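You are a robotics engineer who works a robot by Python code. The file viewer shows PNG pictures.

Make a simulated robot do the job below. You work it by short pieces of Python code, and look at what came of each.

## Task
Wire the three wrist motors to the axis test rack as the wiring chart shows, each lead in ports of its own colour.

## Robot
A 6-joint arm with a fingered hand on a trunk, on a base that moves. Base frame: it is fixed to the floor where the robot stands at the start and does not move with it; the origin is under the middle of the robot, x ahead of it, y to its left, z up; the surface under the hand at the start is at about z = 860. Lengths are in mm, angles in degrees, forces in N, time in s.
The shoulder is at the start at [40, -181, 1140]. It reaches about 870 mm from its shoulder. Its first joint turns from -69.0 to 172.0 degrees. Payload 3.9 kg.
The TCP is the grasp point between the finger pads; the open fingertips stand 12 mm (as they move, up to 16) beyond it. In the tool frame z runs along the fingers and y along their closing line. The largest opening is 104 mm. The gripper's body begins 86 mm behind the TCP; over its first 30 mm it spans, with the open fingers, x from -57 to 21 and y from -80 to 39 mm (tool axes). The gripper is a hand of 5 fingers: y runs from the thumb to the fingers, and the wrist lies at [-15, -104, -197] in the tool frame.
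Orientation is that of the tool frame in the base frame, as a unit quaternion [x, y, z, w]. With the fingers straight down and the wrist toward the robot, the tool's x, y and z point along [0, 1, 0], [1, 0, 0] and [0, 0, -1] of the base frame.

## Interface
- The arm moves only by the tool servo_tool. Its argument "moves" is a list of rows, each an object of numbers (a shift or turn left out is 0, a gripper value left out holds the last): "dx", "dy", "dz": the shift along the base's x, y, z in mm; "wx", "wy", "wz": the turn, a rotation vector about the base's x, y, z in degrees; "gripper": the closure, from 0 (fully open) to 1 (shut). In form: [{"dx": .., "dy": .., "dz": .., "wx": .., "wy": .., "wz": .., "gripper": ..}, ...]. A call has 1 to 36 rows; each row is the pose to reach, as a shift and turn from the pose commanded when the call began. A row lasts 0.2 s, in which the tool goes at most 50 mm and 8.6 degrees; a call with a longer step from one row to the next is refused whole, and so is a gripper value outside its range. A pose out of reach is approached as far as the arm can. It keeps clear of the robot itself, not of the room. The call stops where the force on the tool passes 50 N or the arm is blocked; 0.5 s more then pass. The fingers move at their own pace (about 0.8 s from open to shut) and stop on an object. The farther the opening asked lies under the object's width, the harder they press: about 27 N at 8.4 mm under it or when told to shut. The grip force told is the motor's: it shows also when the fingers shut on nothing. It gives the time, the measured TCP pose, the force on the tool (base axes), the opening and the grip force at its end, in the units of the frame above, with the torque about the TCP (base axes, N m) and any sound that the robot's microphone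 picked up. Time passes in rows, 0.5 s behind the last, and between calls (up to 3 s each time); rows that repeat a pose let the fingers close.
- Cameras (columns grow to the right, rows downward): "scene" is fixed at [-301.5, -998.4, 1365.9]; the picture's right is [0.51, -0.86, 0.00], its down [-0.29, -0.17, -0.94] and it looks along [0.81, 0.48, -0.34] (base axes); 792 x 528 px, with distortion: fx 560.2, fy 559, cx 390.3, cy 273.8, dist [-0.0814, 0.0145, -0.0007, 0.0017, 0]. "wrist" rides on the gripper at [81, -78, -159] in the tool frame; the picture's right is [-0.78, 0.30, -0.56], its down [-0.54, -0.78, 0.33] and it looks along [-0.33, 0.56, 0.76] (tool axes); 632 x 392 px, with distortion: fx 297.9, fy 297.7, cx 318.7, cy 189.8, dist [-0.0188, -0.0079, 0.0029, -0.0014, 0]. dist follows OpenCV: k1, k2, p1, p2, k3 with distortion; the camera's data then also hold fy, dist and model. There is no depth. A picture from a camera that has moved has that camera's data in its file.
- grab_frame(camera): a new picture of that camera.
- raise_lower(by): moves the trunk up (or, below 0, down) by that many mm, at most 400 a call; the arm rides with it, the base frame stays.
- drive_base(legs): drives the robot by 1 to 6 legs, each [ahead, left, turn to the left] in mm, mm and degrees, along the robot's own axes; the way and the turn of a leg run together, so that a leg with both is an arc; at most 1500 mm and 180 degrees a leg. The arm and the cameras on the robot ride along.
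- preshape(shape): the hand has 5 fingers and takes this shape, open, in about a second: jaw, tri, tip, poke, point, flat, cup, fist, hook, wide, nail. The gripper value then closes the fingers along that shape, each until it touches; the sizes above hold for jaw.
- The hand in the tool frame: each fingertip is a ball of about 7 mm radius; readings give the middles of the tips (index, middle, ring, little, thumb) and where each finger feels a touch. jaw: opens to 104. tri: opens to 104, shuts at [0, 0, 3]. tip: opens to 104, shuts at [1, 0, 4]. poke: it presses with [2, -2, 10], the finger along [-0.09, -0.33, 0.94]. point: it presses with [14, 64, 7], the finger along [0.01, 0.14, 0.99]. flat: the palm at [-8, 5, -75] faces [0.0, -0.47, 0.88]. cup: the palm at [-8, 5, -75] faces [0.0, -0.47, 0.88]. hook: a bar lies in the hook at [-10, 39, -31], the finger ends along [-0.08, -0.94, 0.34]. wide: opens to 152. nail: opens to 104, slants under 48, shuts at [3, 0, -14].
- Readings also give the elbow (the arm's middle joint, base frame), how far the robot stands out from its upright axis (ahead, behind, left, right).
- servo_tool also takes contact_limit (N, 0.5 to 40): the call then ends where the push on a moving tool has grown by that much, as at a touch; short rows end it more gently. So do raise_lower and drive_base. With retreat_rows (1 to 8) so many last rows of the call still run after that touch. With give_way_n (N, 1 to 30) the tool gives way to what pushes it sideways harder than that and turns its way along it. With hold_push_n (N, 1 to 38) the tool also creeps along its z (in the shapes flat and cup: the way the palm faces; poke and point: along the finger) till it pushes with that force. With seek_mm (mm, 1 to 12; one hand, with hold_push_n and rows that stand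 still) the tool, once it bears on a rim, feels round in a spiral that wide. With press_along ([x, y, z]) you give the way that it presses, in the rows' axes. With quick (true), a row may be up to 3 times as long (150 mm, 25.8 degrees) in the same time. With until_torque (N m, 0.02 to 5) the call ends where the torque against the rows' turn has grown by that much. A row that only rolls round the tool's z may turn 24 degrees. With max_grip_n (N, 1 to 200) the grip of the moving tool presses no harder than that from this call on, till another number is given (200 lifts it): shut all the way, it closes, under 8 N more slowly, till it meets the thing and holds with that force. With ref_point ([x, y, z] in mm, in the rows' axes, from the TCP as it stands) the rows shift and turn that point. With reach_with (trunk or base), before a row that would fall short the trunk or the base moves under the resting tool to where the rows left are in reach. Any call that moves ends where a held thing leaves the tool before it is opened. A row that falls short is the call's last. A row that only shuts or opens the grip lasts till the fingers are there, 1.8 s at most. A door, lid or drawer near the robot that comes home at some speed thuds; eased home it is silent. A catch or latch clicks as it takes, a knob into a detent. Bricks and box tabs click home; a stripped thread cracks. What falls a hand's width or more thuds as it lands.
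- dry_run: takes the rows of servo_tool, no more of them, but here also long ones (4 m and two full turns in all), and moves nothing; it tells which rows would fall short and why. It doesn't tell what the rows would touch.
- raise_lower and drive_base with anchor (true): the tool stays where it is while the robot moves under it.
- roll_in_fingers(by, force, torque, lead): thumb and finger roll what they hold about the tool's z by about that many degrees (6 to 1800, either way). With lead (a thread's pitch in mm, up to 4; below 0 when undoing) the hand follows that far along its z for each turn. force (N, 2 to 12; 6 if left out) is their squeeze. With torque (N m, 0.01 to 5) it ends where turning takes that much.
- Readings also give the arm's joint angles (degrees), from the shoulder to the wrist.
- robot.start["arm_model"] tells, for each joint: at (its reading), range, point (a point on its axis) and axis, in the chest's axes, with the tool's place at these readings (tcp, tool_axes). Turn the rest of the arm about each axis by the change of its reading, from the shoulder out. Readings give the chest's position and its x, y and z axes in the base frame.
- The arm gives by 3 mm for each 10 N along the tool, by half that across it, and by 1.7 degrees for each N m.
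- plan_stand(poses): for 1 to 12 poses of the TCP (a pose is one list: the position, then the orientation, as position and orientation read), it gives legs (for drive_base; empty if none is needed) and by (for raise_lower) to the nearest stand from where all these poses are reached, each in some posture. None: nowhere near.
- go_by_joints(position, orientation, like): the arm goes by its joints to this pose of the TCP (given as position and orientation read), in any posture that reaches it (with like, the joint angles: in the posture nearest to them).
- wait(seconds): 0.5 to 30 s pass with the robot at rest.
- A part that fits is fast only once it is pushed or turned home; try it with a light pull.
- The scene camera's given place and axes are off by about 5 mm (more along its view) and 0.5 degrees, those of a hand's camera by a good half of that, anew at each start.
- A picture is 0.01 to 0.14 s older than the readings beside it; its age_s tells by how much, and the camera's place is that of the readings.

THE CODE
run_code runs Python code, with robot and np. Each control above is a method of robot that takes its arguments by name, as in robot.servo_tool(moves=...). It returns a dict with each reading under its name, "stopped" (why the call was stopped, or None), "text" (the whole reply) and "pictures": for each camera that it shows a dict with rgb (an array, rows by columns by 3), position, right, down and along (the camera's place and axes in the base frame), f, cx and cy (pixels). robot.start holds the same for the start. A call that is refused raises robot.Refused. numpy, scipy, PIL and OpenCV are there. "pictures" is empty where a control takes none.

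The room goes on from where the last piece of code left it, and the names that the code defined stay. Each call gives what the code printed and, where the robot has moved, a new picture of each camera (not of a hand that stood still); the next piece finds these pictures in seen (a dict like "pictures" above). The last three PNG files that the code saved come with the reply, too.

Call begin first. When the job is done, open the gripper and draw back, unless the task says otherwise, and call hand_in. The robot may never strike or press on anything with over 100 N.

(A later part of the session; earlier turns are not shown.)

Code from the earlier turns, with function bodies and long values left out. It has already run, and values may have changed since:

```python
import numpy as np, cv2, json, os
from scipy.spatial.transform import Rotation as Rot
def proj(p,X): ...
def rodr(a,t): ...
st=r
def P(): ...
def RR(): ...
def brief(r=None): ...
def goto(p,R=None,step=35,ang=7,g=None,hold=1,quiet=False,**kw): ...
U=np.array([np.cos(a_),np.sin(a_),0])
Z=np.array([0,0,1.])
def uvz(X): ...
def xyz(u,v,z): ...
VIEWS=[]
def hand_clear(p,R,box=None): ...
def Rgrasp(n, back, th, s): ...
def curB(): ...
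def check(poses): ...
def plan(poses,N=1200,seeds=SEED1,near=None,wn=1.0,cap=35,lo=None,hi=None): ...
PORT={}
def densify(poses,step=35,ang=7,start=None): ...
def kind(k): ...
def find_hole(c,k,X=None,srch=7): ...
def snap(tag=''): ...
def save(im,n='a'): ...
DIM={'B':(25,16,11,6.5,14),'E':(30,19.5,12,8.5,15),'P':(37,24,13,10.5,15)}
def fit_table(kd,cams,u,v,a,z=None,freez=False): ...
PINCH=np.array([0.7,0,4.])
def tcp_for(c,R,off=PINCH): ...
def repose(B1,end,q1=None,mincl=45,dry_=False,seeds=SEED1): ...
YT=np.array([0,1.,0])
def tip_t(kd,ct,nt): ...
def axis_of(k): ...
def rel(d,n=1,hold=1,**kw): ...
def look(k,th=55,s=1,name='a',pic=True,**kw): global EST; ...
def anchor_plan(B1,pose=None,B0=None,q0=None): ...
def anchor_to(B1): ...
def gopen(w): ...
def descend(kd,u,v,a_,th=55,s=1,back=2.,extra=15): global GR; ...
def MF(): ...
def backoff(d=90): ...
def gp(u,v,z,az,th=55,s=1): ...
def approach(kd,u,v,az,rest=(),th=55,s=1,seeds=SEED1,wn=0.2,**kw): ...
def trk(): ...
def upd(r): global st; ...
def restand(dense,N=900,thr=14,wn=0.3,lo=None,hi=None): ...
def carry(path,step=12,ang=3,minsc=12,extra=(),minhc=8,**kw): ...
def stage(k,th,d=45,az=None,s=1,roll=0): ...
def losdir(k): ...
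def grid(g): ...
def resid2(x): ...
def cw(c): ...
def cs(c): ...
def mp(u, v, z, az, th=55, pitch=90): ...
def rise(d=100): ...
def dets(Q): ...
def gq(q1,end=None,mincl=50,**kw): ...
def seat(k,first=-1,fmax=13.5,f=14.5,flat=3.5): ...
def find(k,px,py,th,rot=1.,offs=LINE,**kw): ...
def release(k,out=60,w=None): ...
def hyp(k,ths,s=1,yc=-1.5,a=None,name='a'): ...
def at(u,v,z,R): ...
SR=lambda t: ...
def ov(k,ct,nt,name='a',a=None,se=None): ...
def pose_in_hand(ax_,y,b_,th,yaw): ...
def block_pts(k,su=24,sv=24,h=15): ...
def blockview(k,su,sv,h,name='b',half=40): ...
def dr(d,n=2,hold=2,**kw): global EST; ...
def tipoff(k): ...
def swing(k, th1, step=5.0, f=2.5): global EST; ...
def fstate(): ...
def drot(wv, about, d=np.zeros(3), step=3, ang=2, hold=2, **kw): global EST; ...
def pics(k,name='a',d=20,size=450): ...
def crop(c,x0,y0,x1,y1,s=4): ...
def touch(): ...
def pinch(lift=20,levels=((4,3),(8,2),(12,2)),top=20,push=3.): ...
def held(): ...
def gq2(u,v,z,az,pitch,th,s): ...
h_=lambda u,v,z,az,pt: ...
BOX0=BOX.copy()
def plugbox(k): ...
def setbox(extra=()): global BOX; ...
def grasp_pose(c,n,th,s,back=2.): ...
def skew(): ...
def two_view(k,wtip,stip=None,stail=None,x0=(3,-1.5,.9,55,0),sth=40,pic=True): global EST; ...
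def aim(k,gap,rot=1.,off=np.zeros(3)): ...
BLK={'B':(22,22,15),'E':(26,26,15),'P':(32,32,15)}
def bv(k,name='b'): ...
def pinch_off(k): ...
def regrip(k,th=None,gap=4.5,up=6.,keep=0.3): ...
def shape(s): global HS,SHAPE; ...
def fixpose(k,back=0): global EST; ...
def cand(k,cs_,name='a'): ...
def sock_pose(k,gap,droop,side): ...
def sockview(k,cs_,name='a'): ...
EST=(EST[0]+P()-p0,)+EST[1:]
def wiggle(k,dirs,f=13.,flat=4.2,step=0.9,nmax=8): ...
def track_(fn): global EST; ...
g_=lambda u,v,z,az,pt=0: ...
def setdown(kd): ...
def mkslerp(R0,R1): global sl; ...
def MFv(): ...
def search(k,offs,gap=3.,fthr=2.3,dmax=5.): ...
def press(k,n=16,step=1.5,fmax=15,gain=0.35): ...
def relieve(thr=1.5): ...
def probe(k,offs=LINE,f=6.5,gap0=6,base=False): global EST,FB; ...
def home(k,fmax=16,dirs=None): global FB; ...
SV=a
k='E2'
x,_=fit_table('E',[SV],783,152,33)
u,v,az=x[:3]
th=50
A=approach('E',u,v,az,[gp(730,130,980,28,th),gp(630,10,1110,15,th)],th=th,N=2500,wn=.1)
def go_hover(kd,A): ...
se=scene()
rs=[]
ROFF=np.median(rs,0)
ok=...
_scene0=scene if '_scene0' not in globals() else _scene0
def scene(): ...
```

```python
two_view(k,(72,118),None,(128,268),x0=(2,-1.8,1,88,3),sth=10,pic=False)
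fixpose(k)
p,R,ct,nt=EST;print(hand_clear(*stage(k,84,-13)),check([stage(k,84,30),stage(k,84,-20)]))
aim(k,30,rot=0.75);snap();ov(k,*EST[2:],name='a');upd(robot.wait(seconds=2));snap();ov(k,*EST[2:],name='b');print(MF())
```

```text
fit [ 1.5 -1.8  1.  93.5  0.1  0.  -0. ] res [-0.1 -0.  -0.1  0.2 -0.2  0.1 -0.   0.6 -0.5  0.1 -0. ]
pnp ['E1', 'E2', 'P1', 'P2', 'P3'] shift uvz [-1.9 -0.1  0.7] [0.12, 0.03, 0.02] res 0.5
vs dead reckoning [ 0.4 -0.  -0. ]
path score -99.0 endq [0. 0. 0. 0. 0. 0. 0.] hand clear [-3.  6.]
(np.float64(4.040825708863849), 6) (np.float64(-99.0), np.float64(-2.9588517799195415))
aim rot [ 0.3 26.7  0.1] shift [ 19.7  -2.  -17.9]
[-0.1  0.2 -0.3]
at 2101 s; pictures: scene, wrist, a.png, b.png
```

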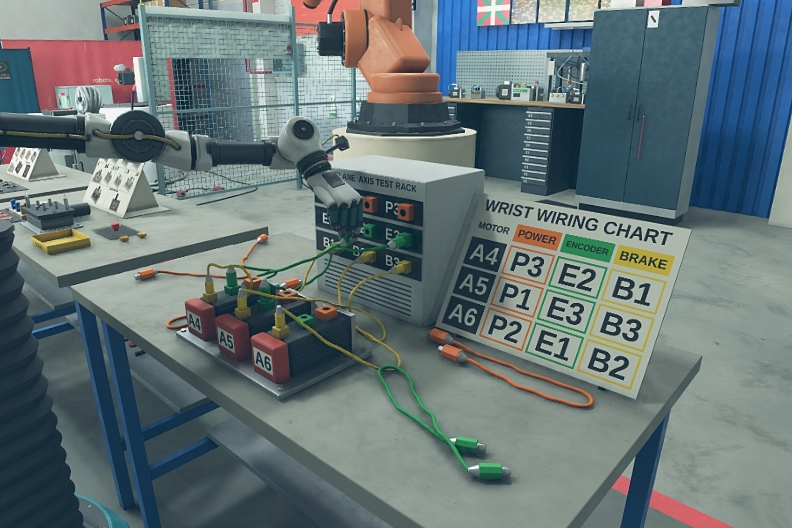

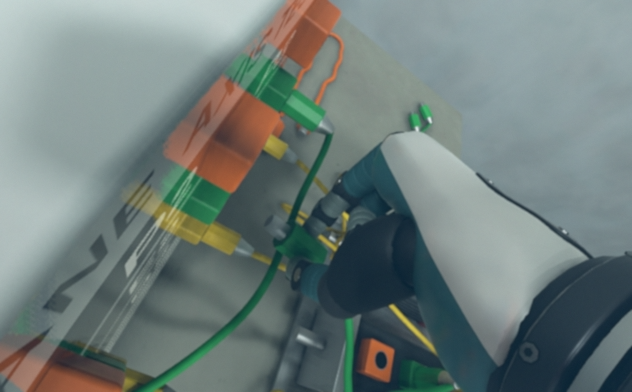

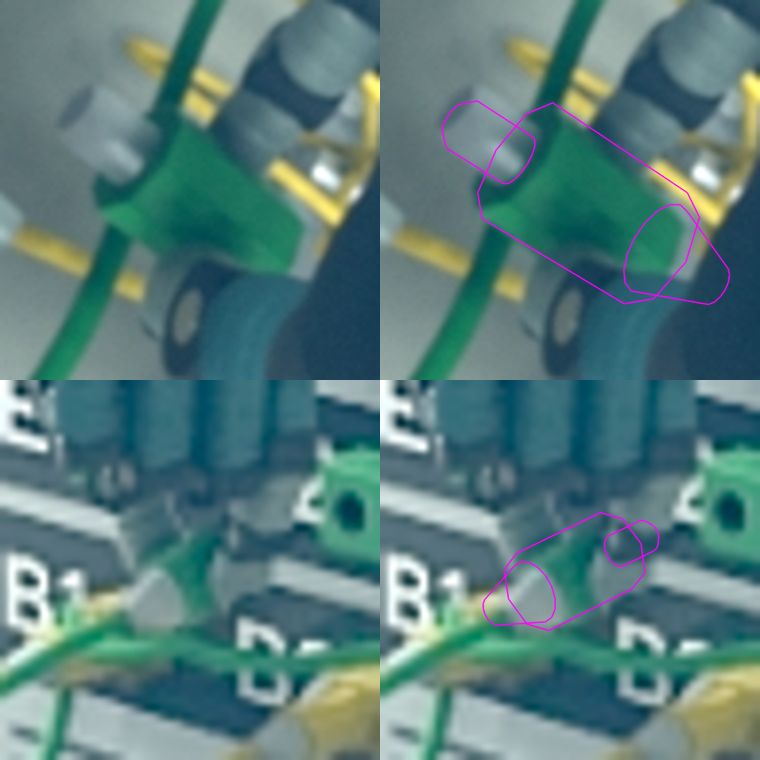

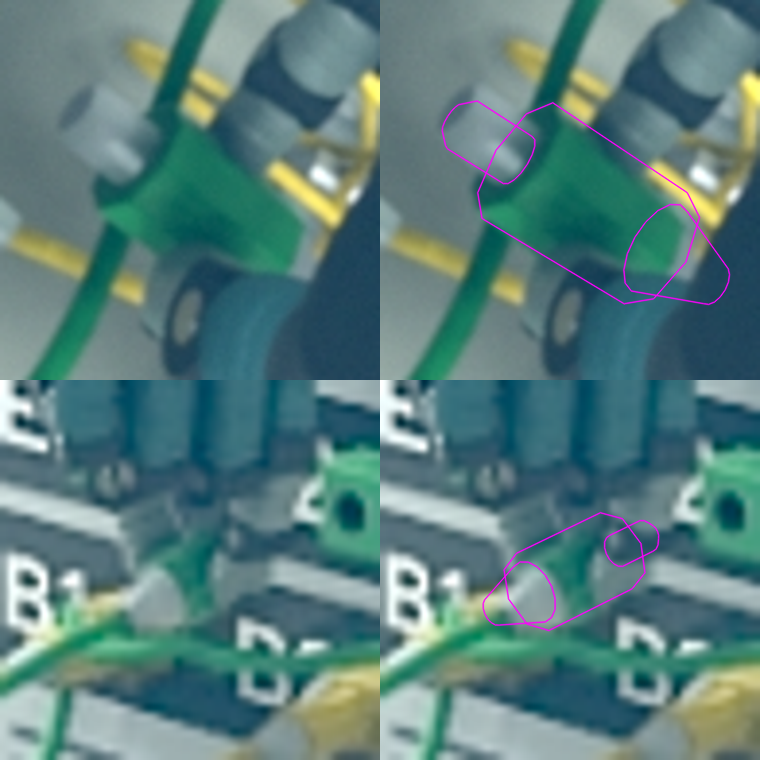

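```python
brief();print(curB(),'EST vs raw',uvz(EST[0]-P()),np.degrees(Rot.from_matrix(EST[1]@RR().T).as_rotvec()).round(1))
two_view(k,(77,105),None,(130,228),x0=(1.5,-1.8,1,94,3),sth=6)
print([ (d,np.round(hand_clear(P()+axis_of(k)*d,RR()))) for d in(0,20,30,38,43)]);check([(P()+axis_of(k)*45,RR())])
```

```text
p [611.0, -360.8, 1047.1] F [-0.05, 0.26, -0.33] T [0.02, -0.01, -0.04] w 13.1 gf 14.4 q [73.0, 33.2, 0.0, 11.1, -25.4, -70.8, 78.4] 
   > touch: [[1.3, 8.7, 4.1], -, -, -, [0.0, -11.3, 3.6]]
[ 16.3 328.8  11.9 169.9] EST vs raw [-4.1  0.6  1.2] [-0.  -0.2 -0.2]
fit [  3.8  -1.2   0.7 102.3  -1.5   0.2  -0.1] res [-0.2  0.  -0.7  0.8  0.9  0.7 -0.3  1.4 -0.7  0.6 -0.2]
[(0, array([26., 22.])), (20, array([19.,  6.])), (30, array([9., 6.])), (38, array([1., 6.])), (43, array([-4.,  6.]))]
path score -99.0 endq [0. 0. 0. 0. 0. 0. 0.] hand clear [-6.  6.]
at 2101 s; pictures: a.png
```

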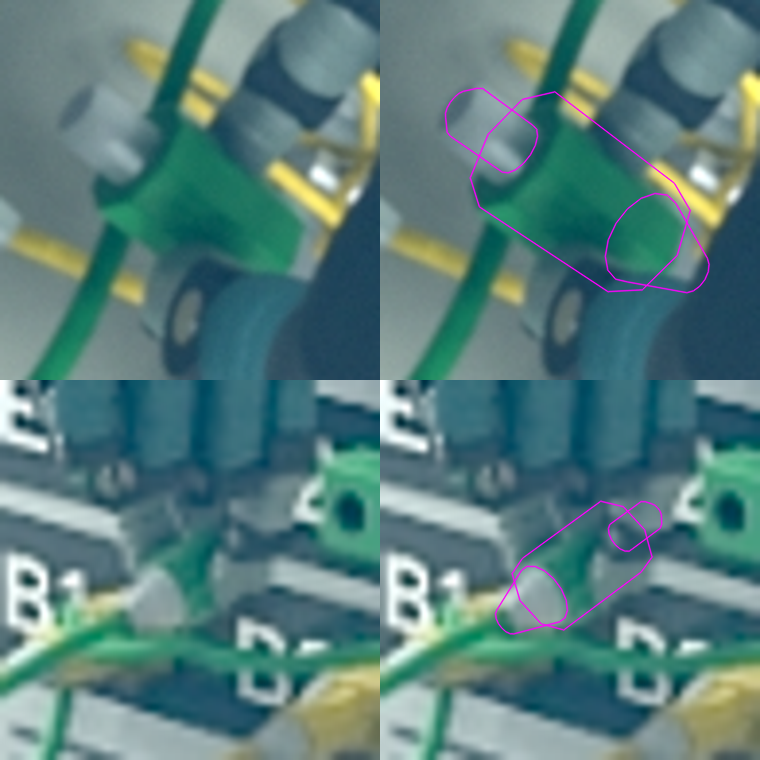

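```python
def portbox(j):
    c=uvz(PORT[j]);h={'B':12,'E':14,'P':18}[kind(j)];return [[c[0]-1,c[1]-h,c[2]-h-1],[745,c[1]+h,c[2]+h+3]]
BOX0=np.array([b for i,b in enumerate(BOX0) if not(abs(b[0,0]-724)<1 and abs(b[0,2]-975)<1)]+[portbox(j) for j in PORT if j[0]!='A']);setbox()
ax=axis_of(k);print([ (d,np.round(hand_clear(P()+ax*d,RR()))) for d in(0,20,30,38,43)])
p,R=P(),RR();path=densify([(p-ax*70,R),(p+ax*45,R),stage(k,56,5),stage(k,56,-20)],20,5)
B=restand(path,thr=25,N=1500,wn=.1);anchor_to(B);brief()
```

```text
[(0, array([26., 22.])), (20, array([23.,  6.])), (30, array([15.,  6.])), (38, array([9., 6.])), (43, array([6., 6.]))]
restand [ 20.  186.9   2.8 195. ] covers 1 / 18 score 25.4
anchor score 11.9 1 ((0, 1), (2,), (3,)) [ 63.1  11.2   0.   29.5 -30.9 -84.3  85.9]
base [ 21.5 186.6   2.8 193.8] drift [-2.1  0.4 -0.3] q [60.4, 11.0, 0.0, 35.9, -30.8, -87.5, 84.4] w 13.1
p [609.0, -360.0, 1046.8] F [0.9, -0.3, 0.0] T [0.01, 0.01, -0.05] w 13.1 gf 13.8 q [60.4, 11.0, 0.0, 35.9, -30.8, -87.5, 84.4] 
   > touch: [[0.7, 8.4, 4.0], -, -, -, [0.2, -10.9, 2.5]]
at 2109 s; pictures: scene, wrist
```

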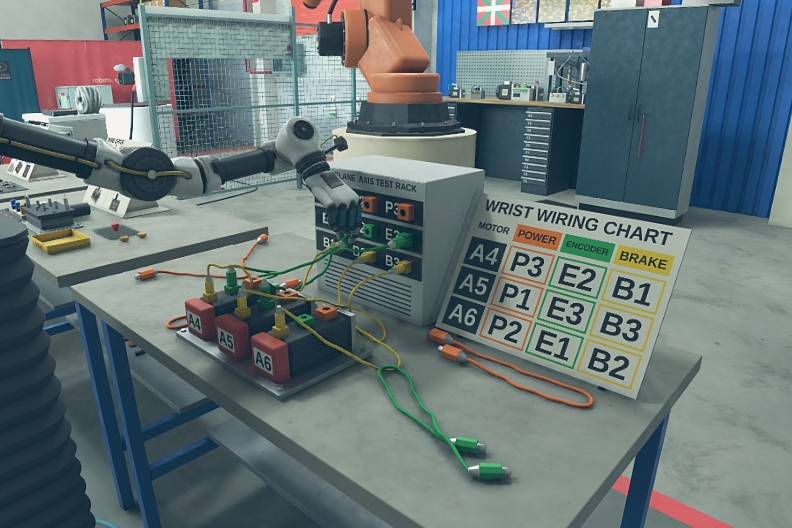

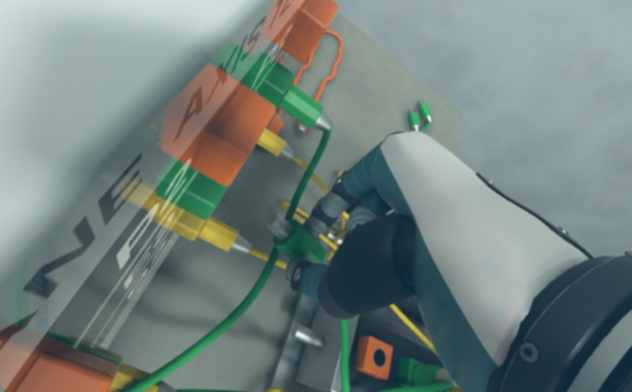

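```python
p,R=P(),RR();check([(p+ax*42,R)])
q0=np.array(st['joint angles'],float)
B,Q,sc=plan([(p,R),(p+ax*42,R),stage(k,70,-5),stage(k,56,-5),stage(k,56,-20)],N=3000,seeds=q0[None],wn=.1);print(anchor_plan(B))
B2,Q2,sc2=plan([(p-ax*70,R),(p+ax*42,R),stage(k,70,-5),stage(k,56,-5),stage(k,56,-20)],N=3000,seeds=q0[None],wn=.1);print(anchor_plan(B2))
```

```text
path score -99.0 endq [0. 0. 0. 0. 0. 0. 0.] hand clear [8. 6.]
stand [ 20.   90.2   8.4 194.8] score 16.9 q0 [ 53.1   8.4   0.   49.7 -31.9 -98.1  87.8] q1 [ 41.2   8.5   0.   64.6 -33.8 -78.9 105. ]
(np.float64(16.9803326810667), 1, ((0, 1), (3,), (2,)), array([ 53.2,   8.4,   0. ,  49.5, -32. , -98. ,  87.8]))
stand [-27.3 181.8  32.  195. ] score 12.8 q0 [  -2.4   71.1    0.    88.7   37.2 -101.9  120. ] q1 [ 13.8  54.8   0.   72.4   6.4 -78.6 123.5]
(np.float64(10.887072179625008), 3, ((3,), (2,), (0, 1)), array([ 34.2,  48.9,   0. ,  56.3,   2. , -97.9,  93.1]))
at 2109 s; pictures: none, as the robot has not moved
```

```python
anchor_to(B);upd(robot.wait(seconds=.5));EST=(P()+xyz(-2,0,0.8)-xyz(0,0,0),RR())+EST[2:]
sc,hc=check([(P()+ax*42,RR())]);assert sc>8
aim(k,8,rot=0);snap();ov(k,*EST[2:],name='a');bv(k);print(MF())
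```

```text
anchor score 17.0 1 ((0, 1), (3,), (2,)) [ 53.2   8.4   0.   49.5 -32.  -98.   87.8]
base [ 18.   93.1   8.5 193.7] drift [-0.8  1.2  0.2] q [52.7, 8.0, 0.0, 51.3, -32.9, -99.2, 87.1] w 12.3
path score 15.3 endq [ 68.9   8.    0.   18.4 -34.1 -84.7  95.4] hand clear [7. 6.]
aim rot [0. 0. 0.] shift [21.7 -1.1 -4.9]
[ 0.2  0.7 -0.6]
at 2120 s; pictures: scene, wrist, a.png, b.png
```

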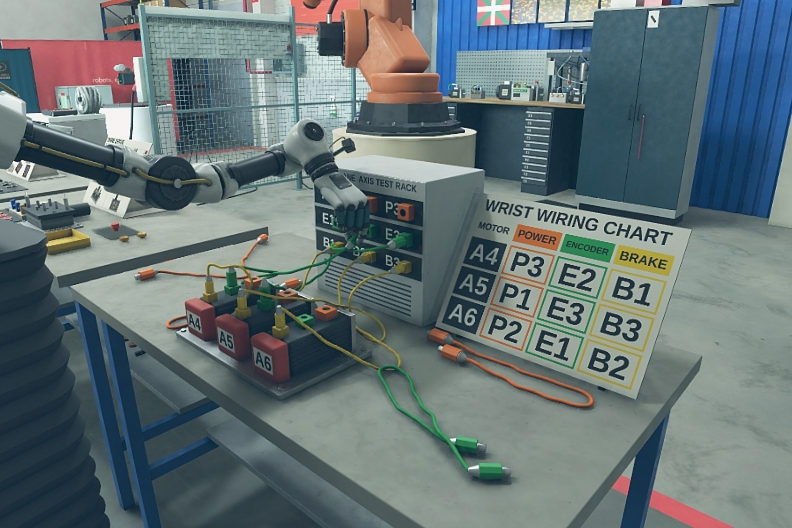

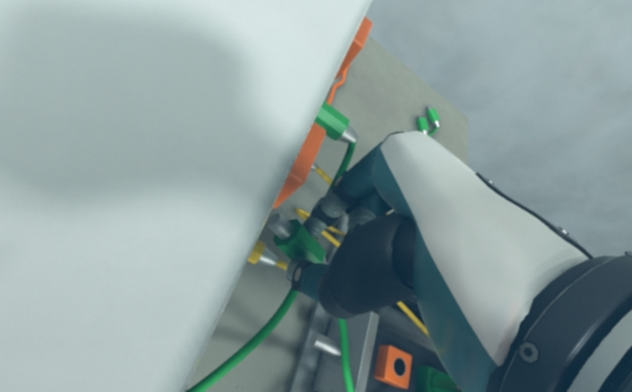

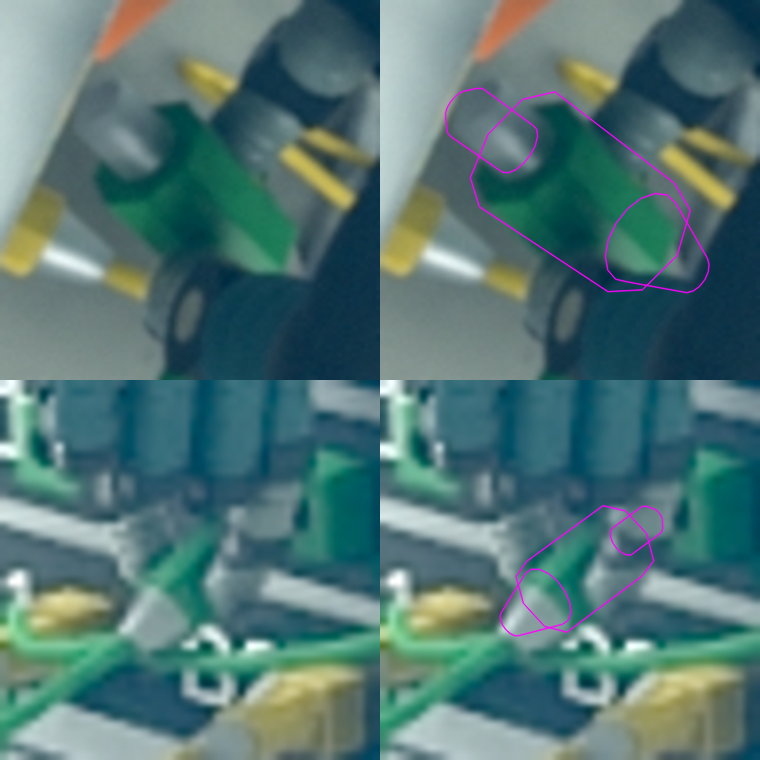

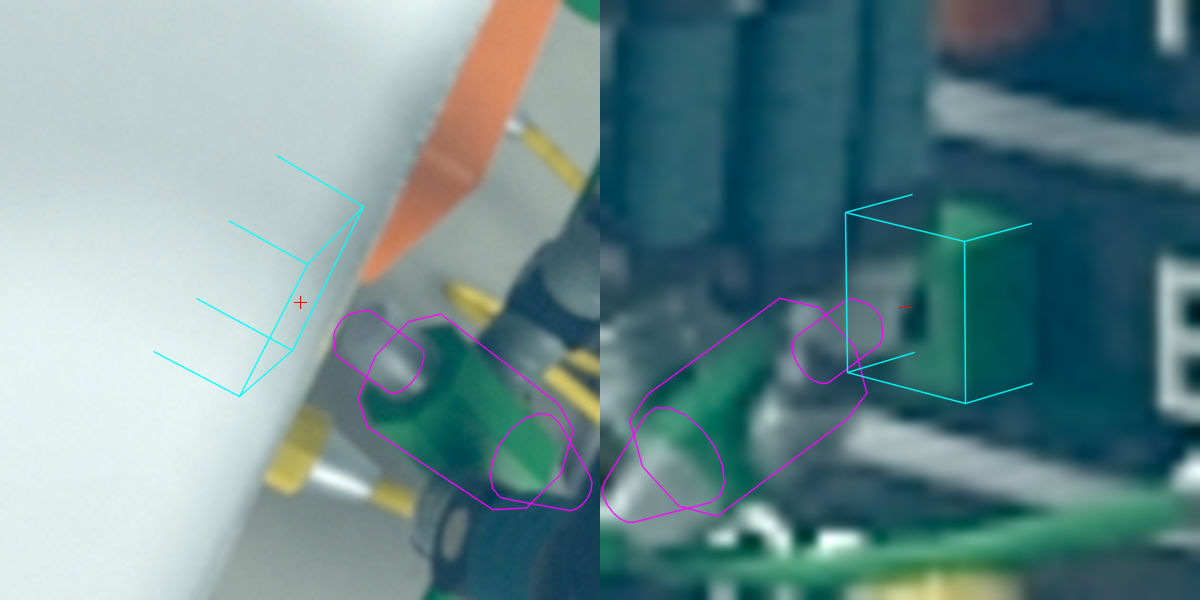

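```python
dr(-ax*25+10*Z,4,hold=1)
tgt=tcp_for(PORT[k]-ax*60+15*Z,Rgrasp(ax,Z,56,1));sc,hc=check([tgt,(tgt[0]+ax*48+35*Z,tgt[1])]);assert sc>8
goto(*tgt,step=10,ang=4,hold=2)
look(k,th=105,pic=False);fixpose(k);cand(k,[(2.5,-1.5,1,100,0),(2.5,-1.5,1,110,0),(2.5,-1.5,1,120,0)])
```

```text
path score 16.2 endq [ 45.2   9.2   0.   67.5 -32.8 -84.2 100.5] hand clear [15.  4.]
p [605.0, -356.6, 1066.3] F [0.34, -0.44, -0.15] T [0.04, 0.01, -0.02] w 12.9 gf 14.8 q [34.0, 8.7, 0.0, 81.8, -32.8, -87.7, 100.0] 
   > touch: [[1.5, 8.9, 4.4], -, -, -, [0.7, -10.8, 3.1]]
pnp ['E2', 'P1', 'P2', 'P3'] shift uvz [-1.8 -0.2  0.2] [0.06, -0.03, 0.06] res 0.5
fit [  3.4  -4.    1.  105.2  14.7] tip-port uvz [-41.6  -3.9  38.1] axis err [ 0.4 41.8 14.5]
pnp ['E2', 'P1', 'P2', 'P3'] shift uvz [-2.  -0.1  0.4] [0.12, -0.03, 0.05] res 0.7
vs dead reckoning [-0.2  0.   0.1]
at 2130 s; pictures: scene, wrist, a.png
```

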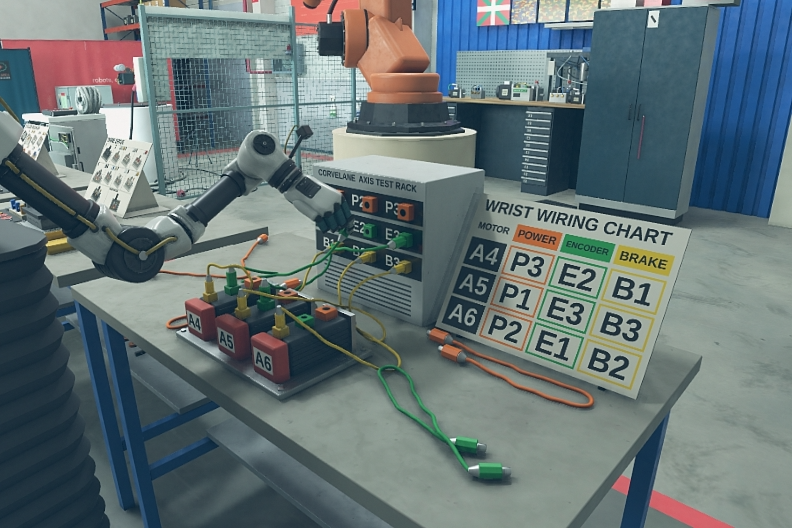

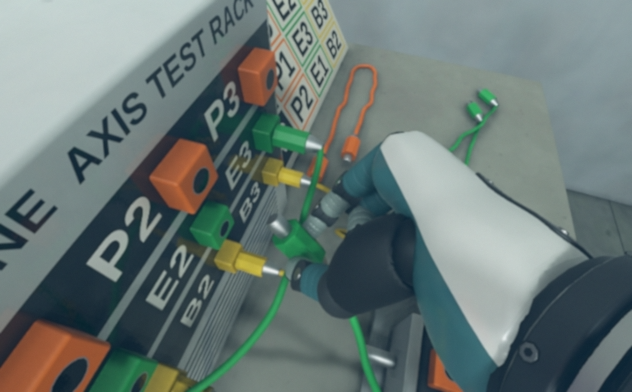

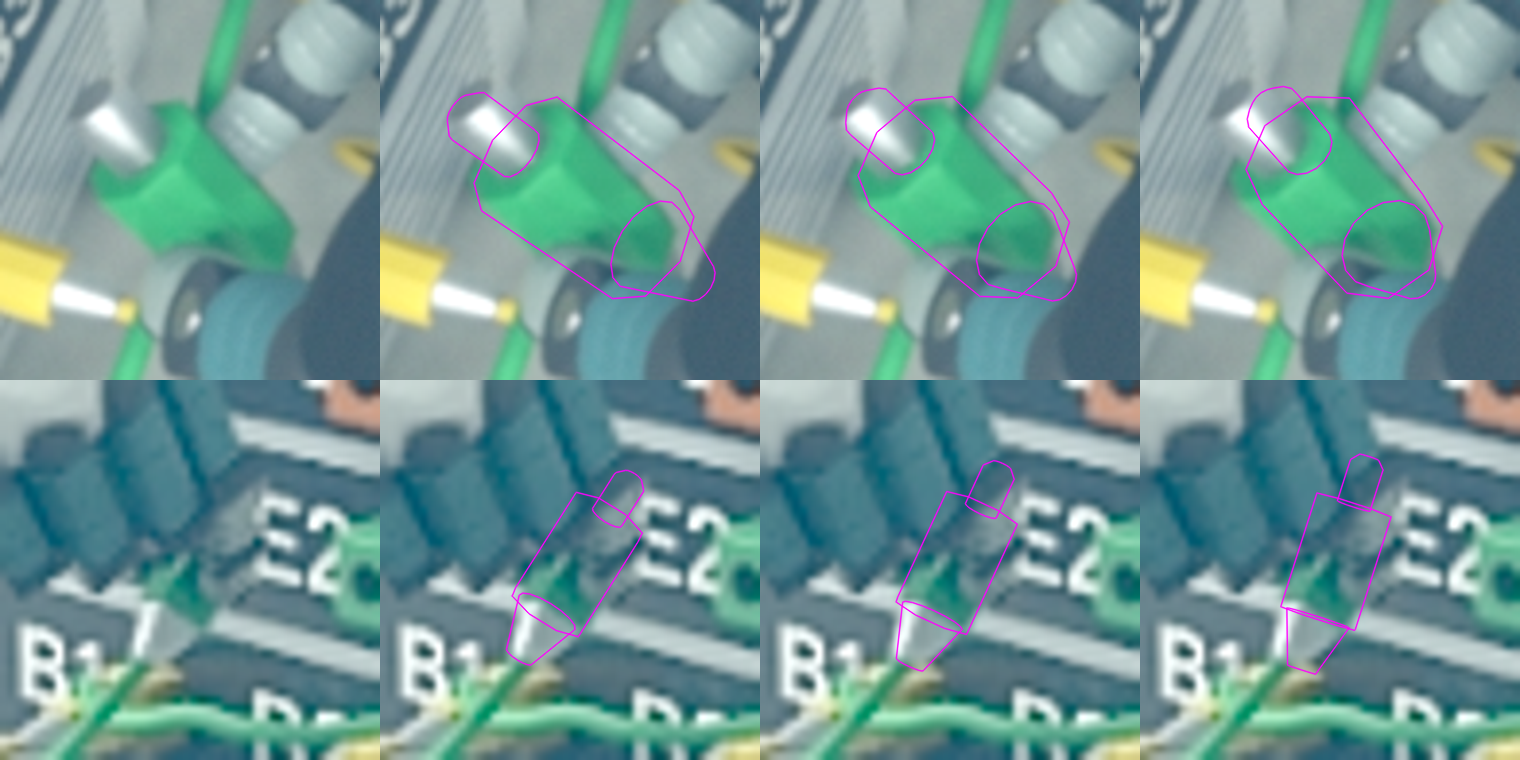

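```python
def arc(k,th1,step=6.,fmax=6):
    global EST
    kd=kind(k);p,R,ct,nt=EST;th=np.degrees(np.arctan2(nt[0],nt[2]));n=max(1,int(np.ceil(abs(th1-th)/step)));dth=(th1-th)/n;c0=np.array([0.8,ct[1],3.5]);log=[]
    for i in range(n):
        p,R,ct,nt=EST;Ry=rodr(YT,np.radians(dth));ct2,nt2=c0+Ry@(ct-c0),Ry@nt
        d=R@(tip_t(kd,ct,nt)-tip_t(kd,ct2,nt2));EST=(p,R,ct2,nt2);F=dr(d,2,hold=2);th+=dth
        log.append('%.0f%s'%(th,uvz(F)))
        if np.linalg.norm(F)>fmax or st['stopped']:break
    print(' '.join(log))
EST=EST[:2]+pose_in_hand(2.5,-2,1,109,0)
T=PORT['P2']+ax*7.5-27*Z
tp=lambda:EST[0]+EST[1]@tip_t(kind(k),*EST[2:])
print(uvz(T-tp()),hand_clear(P()+T-tp(),RR()))
dr(T-tp()-ax*20,4,hold=0);dr(T-tp(),5,contact_limit=2.5);print(MF(),st['stopped'])
upd(robot.servo_tool(moves=[{'gripper':1}],max_grip_n=11))
for i in range(10):
    F=dr(1.5*Z,1);print(uvz(F),end=' ')
    if F[2]<-1.1:break
print(uvz(tp()-PORT['P2']))
if F[2]<-1.1: arc(k,75)
snap();ov(k,*EST[2:])
```

```text
[50.8 -2.9 -8.9] (np.float64(15.974538604309398), 0)
[-3.9  0.  -0.3] stopped in row 5: the force on the tool changed by as much as was asked; the commanded pose now lies on the row's line, as far along as the tool got
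[-2.6  0.5 -1.2] [  7.5  -0.1 -25.5]
103[ 0.1 -0.2 -0.4] 98[-0.4 -0.  -0.7] 92[-0.  -0.1  0.1] 86[-0.3  0.5 -0.1] 81[ 0.2 -0.  -0.1] 75[-0.3  0.5 -0.2]
at 2144 s; pictures: scene, wrist, a.png
```

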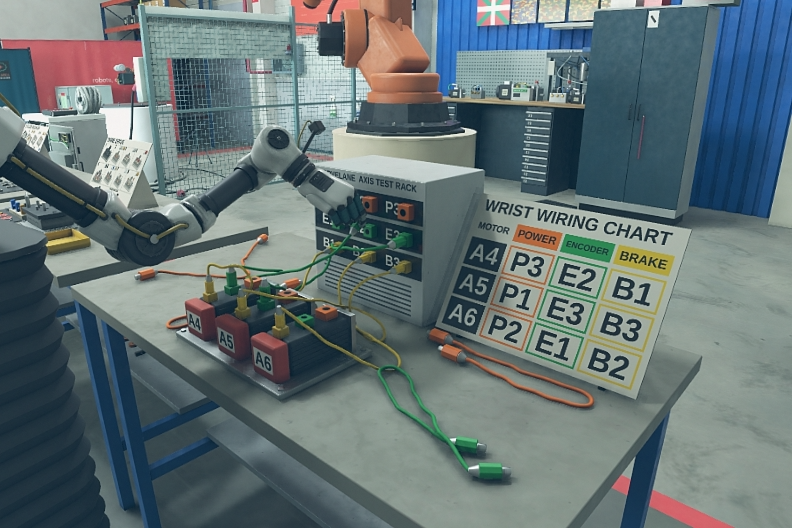

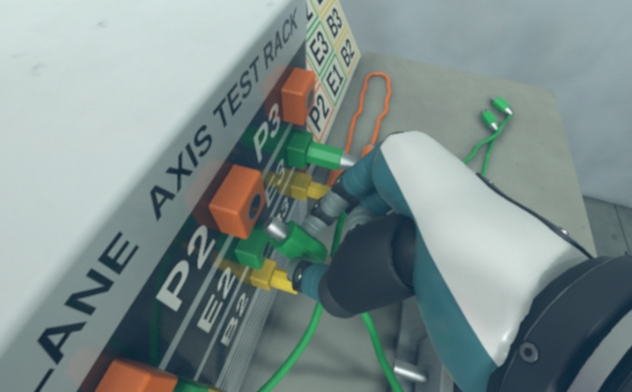

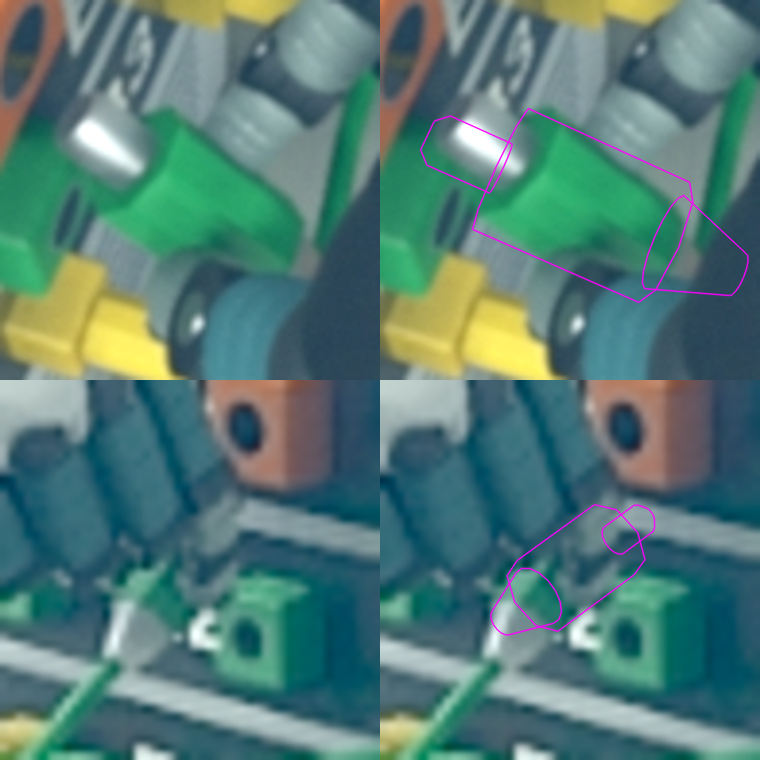

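```python
import inspect
k='E2'
print(brief())
```

```text
p [635.8, -365.2, 1073.1] F [-0.21, 0.57, -0.25] T [-0.03, 0.0, -0.04] w 13.3 gf 11.2 q [39.8, 8.6, 0.0, 72.6, -33.5, -84.3, 101.2] 
   > touch: [[1.1, 9.0, 3.5], -, -, -, [-0.4, -10.8, 2.5]]
None
at 2144 s; pictures: none, as the robot has not moved
```

```python
fixpose(k)
hyp(k,(85,95,105),yc=None)
save(np.hstack([cv2.resize(VIEWS[-1]['rgb'],None,fx=1.35,fy=1.35)[:528],scene()['rgb']]),'b')
print(uvz(EST[0]+EST[1]@PINCH), uvz(PORT[k]))
```

```text
pnp ['P2', 'P3'] shift uvz [-0.9 -0.8  0. ] [0.03, -0.03, -0.0] res 0.1
vs dead reckoning [-7.7 -0.2 -1.1]
85 [ 3.7 -4.   1.1 85.1 15.1]
95 [ 4.4 -4.   1.1 95.  10. ]
105 [  4.7  -4.3   1.1 105.1   3. ]
[ 696.6 -235.5 1070.2] [ 726.1 -233.5 1048.5]
at 2146 s; pictures: a.png, b.png
```

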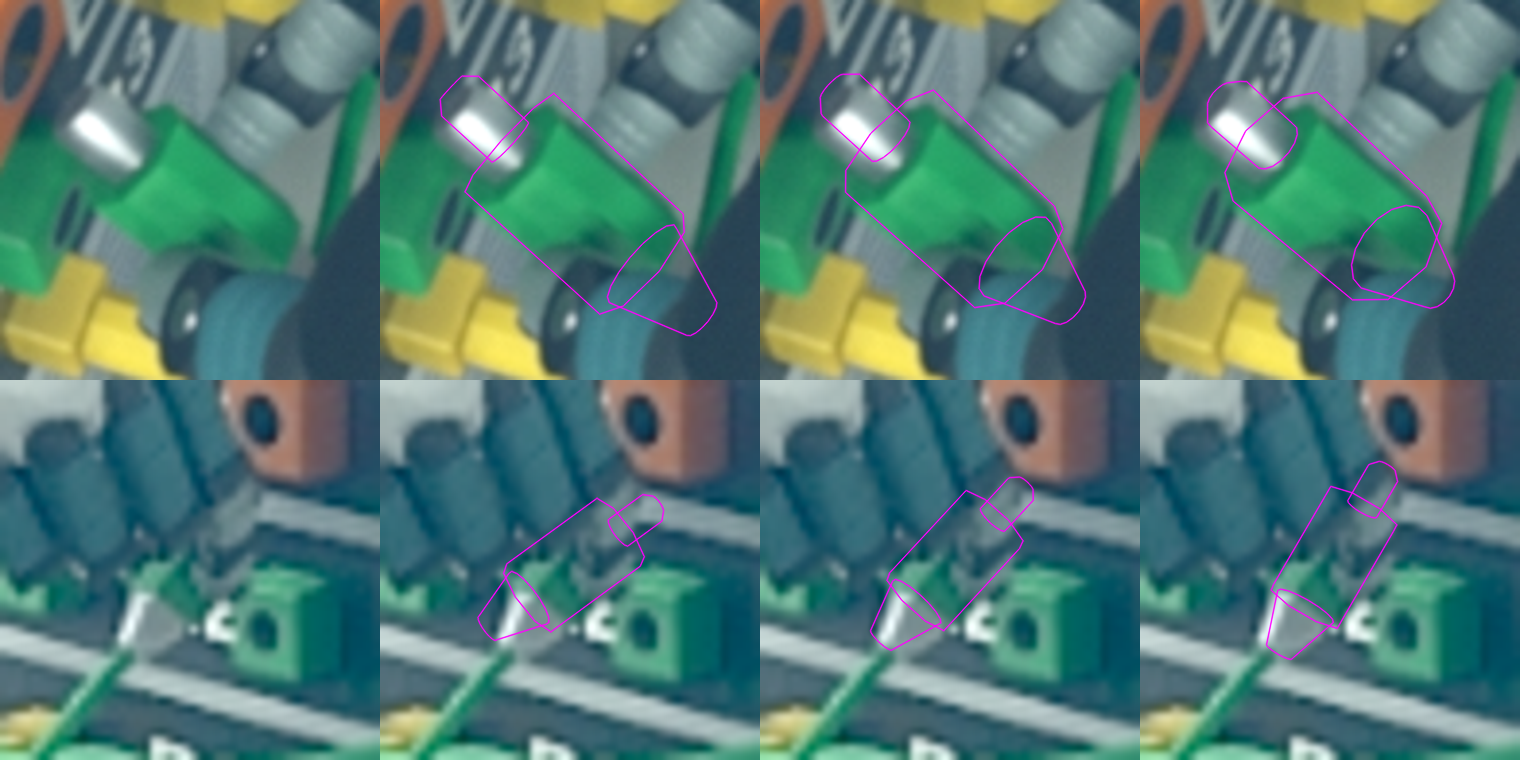

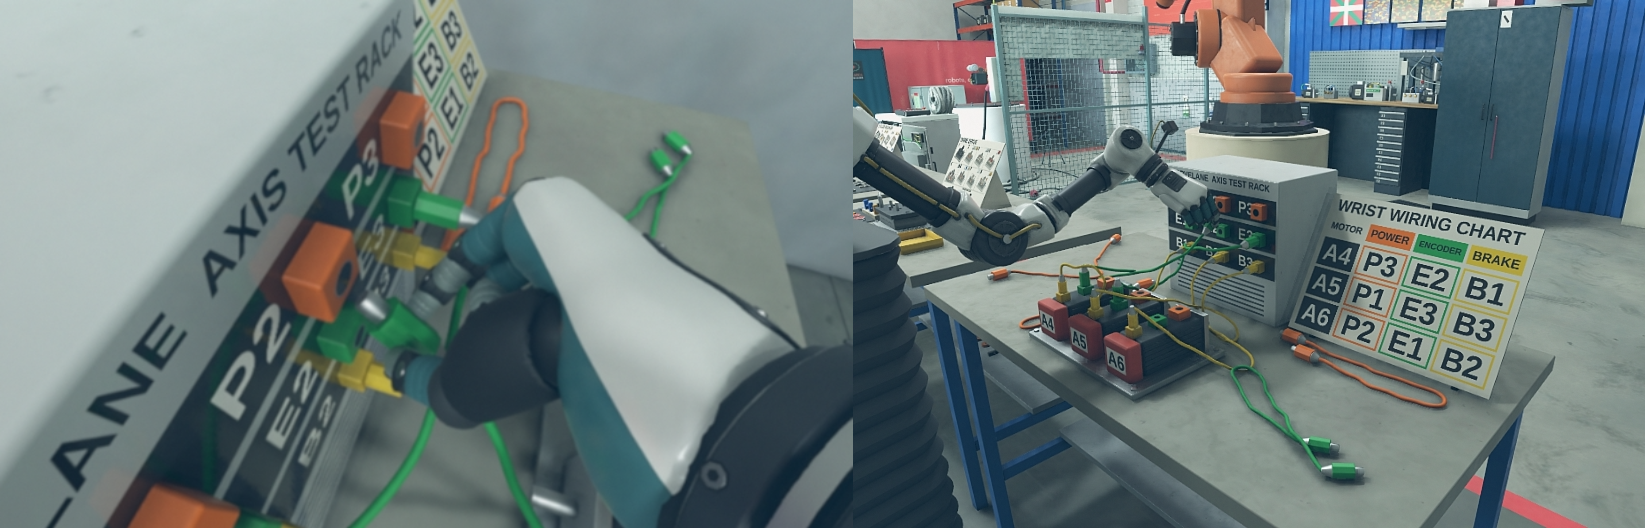

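```python
print(BLK)
two_view(k,(80,108),None,(130,272),x0=(3,-1.5,.9,97,0),sth=10)
p,R,ct,nt=EST
print('nose',uvz(R@nt),'tip rel P2',uvz(p+R@tip_t('E',ct,nt)-PORT['P2']),'tool axes',uvz(R[:,0]),uvz(R[:,1]),uvz(R[:,2]))
```

```text
{'B': (22, 22, 15), 'E': (26, 26, 15), 'P': (32, 32, 15)}
fit [ 1.9 -1.5  0.8 97.9  1.6 -0.  -0. ] res [-0.  -0.   0.1  0.1 -0.4 -0.  -0.1  0.1  0.3 -0.1 -0. ]
nose [ 0.7 -0.   0.7] tip rel P2 [ -6.7  -1.4 -16. ] tool axes [ 0.8 -0.   0.6] [-0. -1.  0.] [ 0.6 -0.  -0.8]
at 2146 s; pictures: a.png
```

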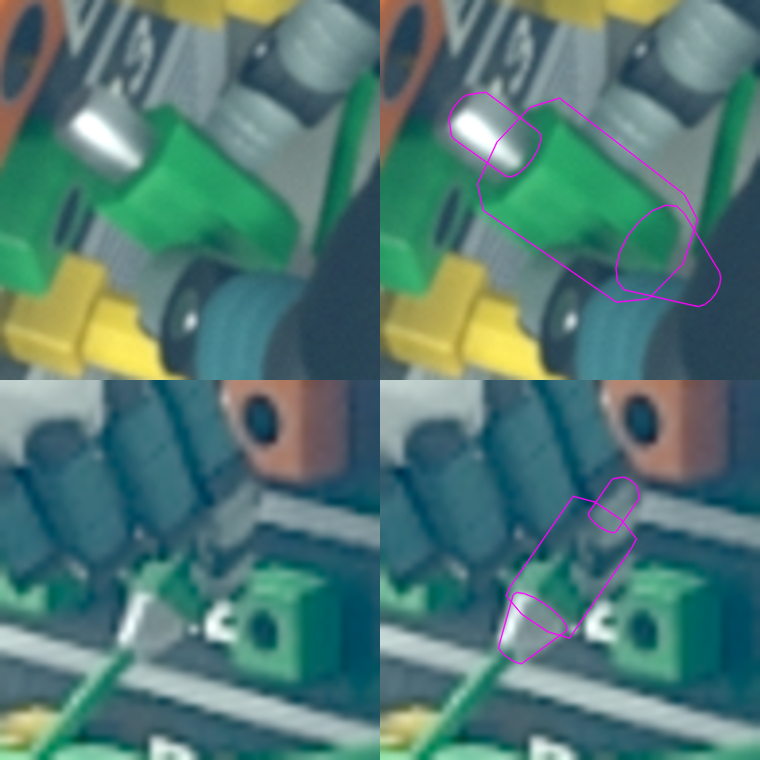

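```python
track_(lambda:rel(xyz(0,1,-6),2,hold=1,contact_limit=3)); print(MF(),st['stopped'])
for i in range(4):
    track_(lambda:rel(xyz(3.3,0,0),2,hold=2)); F=MFv(); print(uvz(F),uvz(tipoff('P2') if False else EST[0]+EST[1]@tip_t('E',*EST[2:])-PORT['P2']))
    if np.linalg.norm(F)>2: break
snap(); ov(k,*EST[2:])
```

```text
[ 0.1  0.4 -0.2] None
[-0.4 -0.2 -0.2] [ -4.    0.1 -21.1]
[-0.2  0.5 -0.3] [  0.1  -1.4 -21.9]
[ 0.1 -0.2 -0.1] [  4.2  -1.2 -20.9]
[-0.2  0.5 -0.1] [  7.4  -0.7 -20.8]
at 2151 s; pictures: scene, wrist, a.png
```

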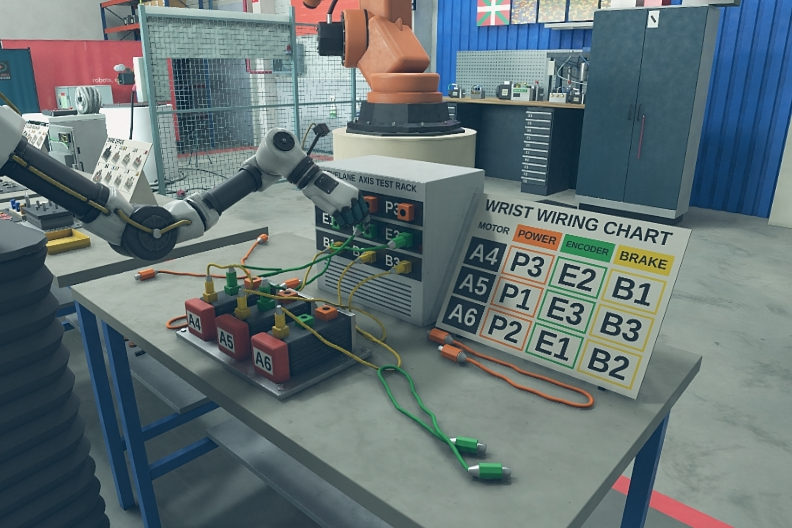

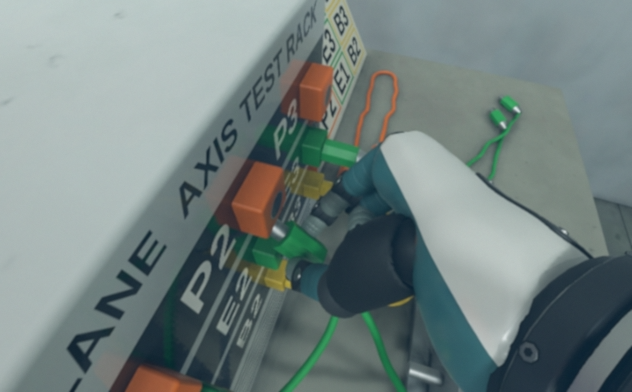

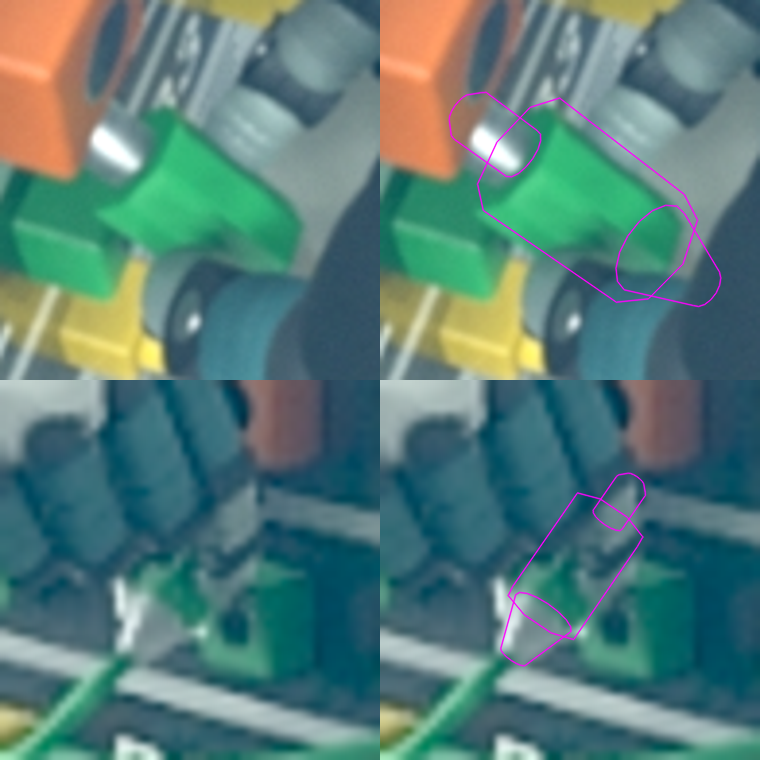

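```python
arc(k,62,step=6,fmax=5); snap(); ov(k,*EST[2:]); print(touch(),st['grip_width'])
```

```text
92[0.  0.2 0.1] 86[-0.1  0.3 -0.5] 80[-0.1  0.5 -1.1] 74[-0.3  0.1 -1.7] 68[-0.1  0.2 -1.6] 62[ 0.1  0.4 -1.6]
['touch: [[1.0, 9.0, 3.8], -, -, -, [-0.6, -11.7, 2.3]]'] 14.3
at 2161 s; pictures: scene, wrist, a.png
```

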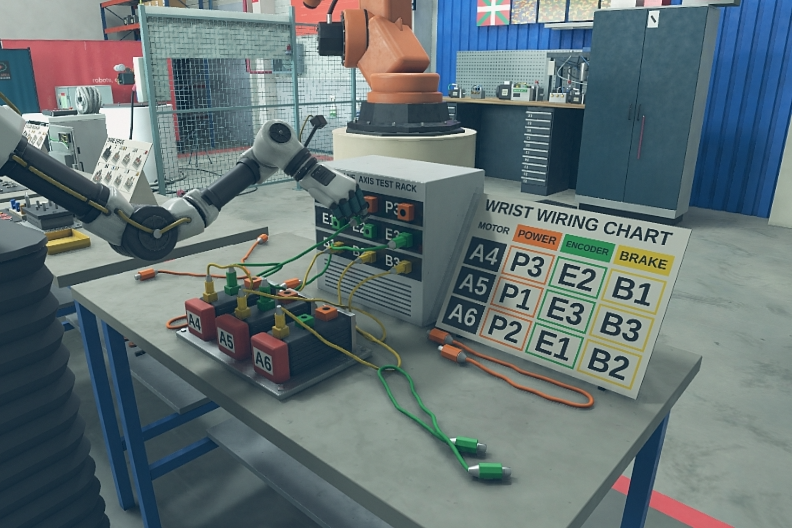

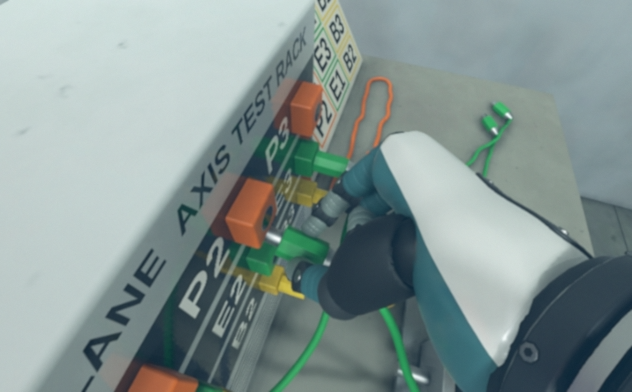

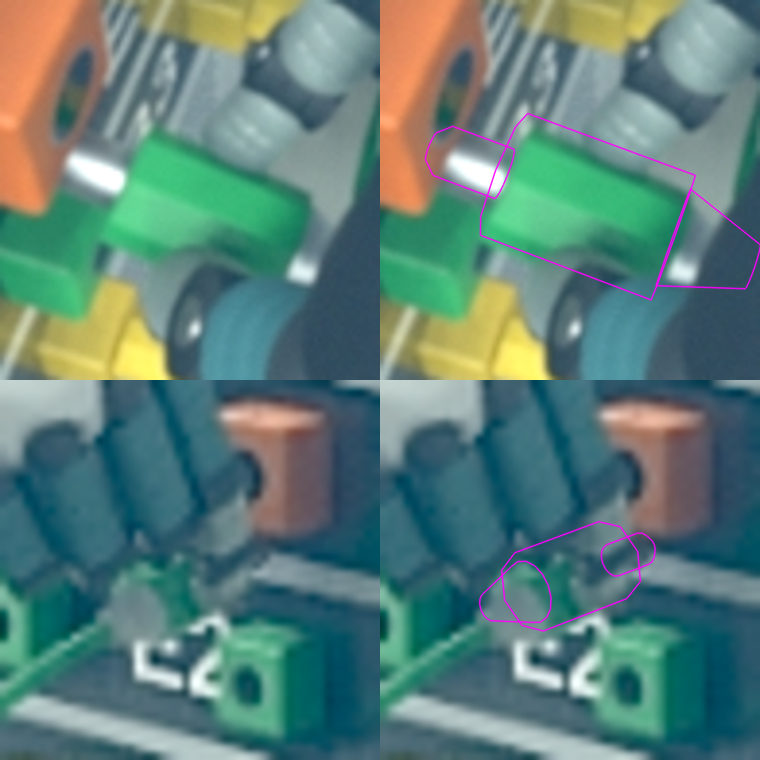

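```python
arc(k,36,step=6.5,fmax=5); print(touch(),st['grip_width'])
a0=snap(); ov(k,*EST[2:],name='b')
track_(lambda:rel(xyz(0,0,-7),3,hold=2)); print(MF())
track_(lambda:rel(xyz(-16,0,0),3,hold=2)); print(MF())
fixpose(k); hyp(k,(45,55,65),yc=None)
```

```text
57[ 0.  -0.2  0.4]
[] 0.1
[-0.5  0.1  0.3]
[-0.4 -0.5 -0.1]
pnp ['E2', 'P2', 'P3'] shift uvz [-2.9 -1.3 -0.1] [-0.07, 0.06, 0.04] res 0.3
vs dead reckoning [-1.7 -0.6 -3. ]
45 [-33.5  -3.9   0.9  45.1   0.3]
55 [-31.7  -1.9   0.9  55.   -2. ]
65 [-30.3  -1.1   0.9  65.    4.6]
at 2166 s; pictures: scene, wrist, b.png, a.png
```

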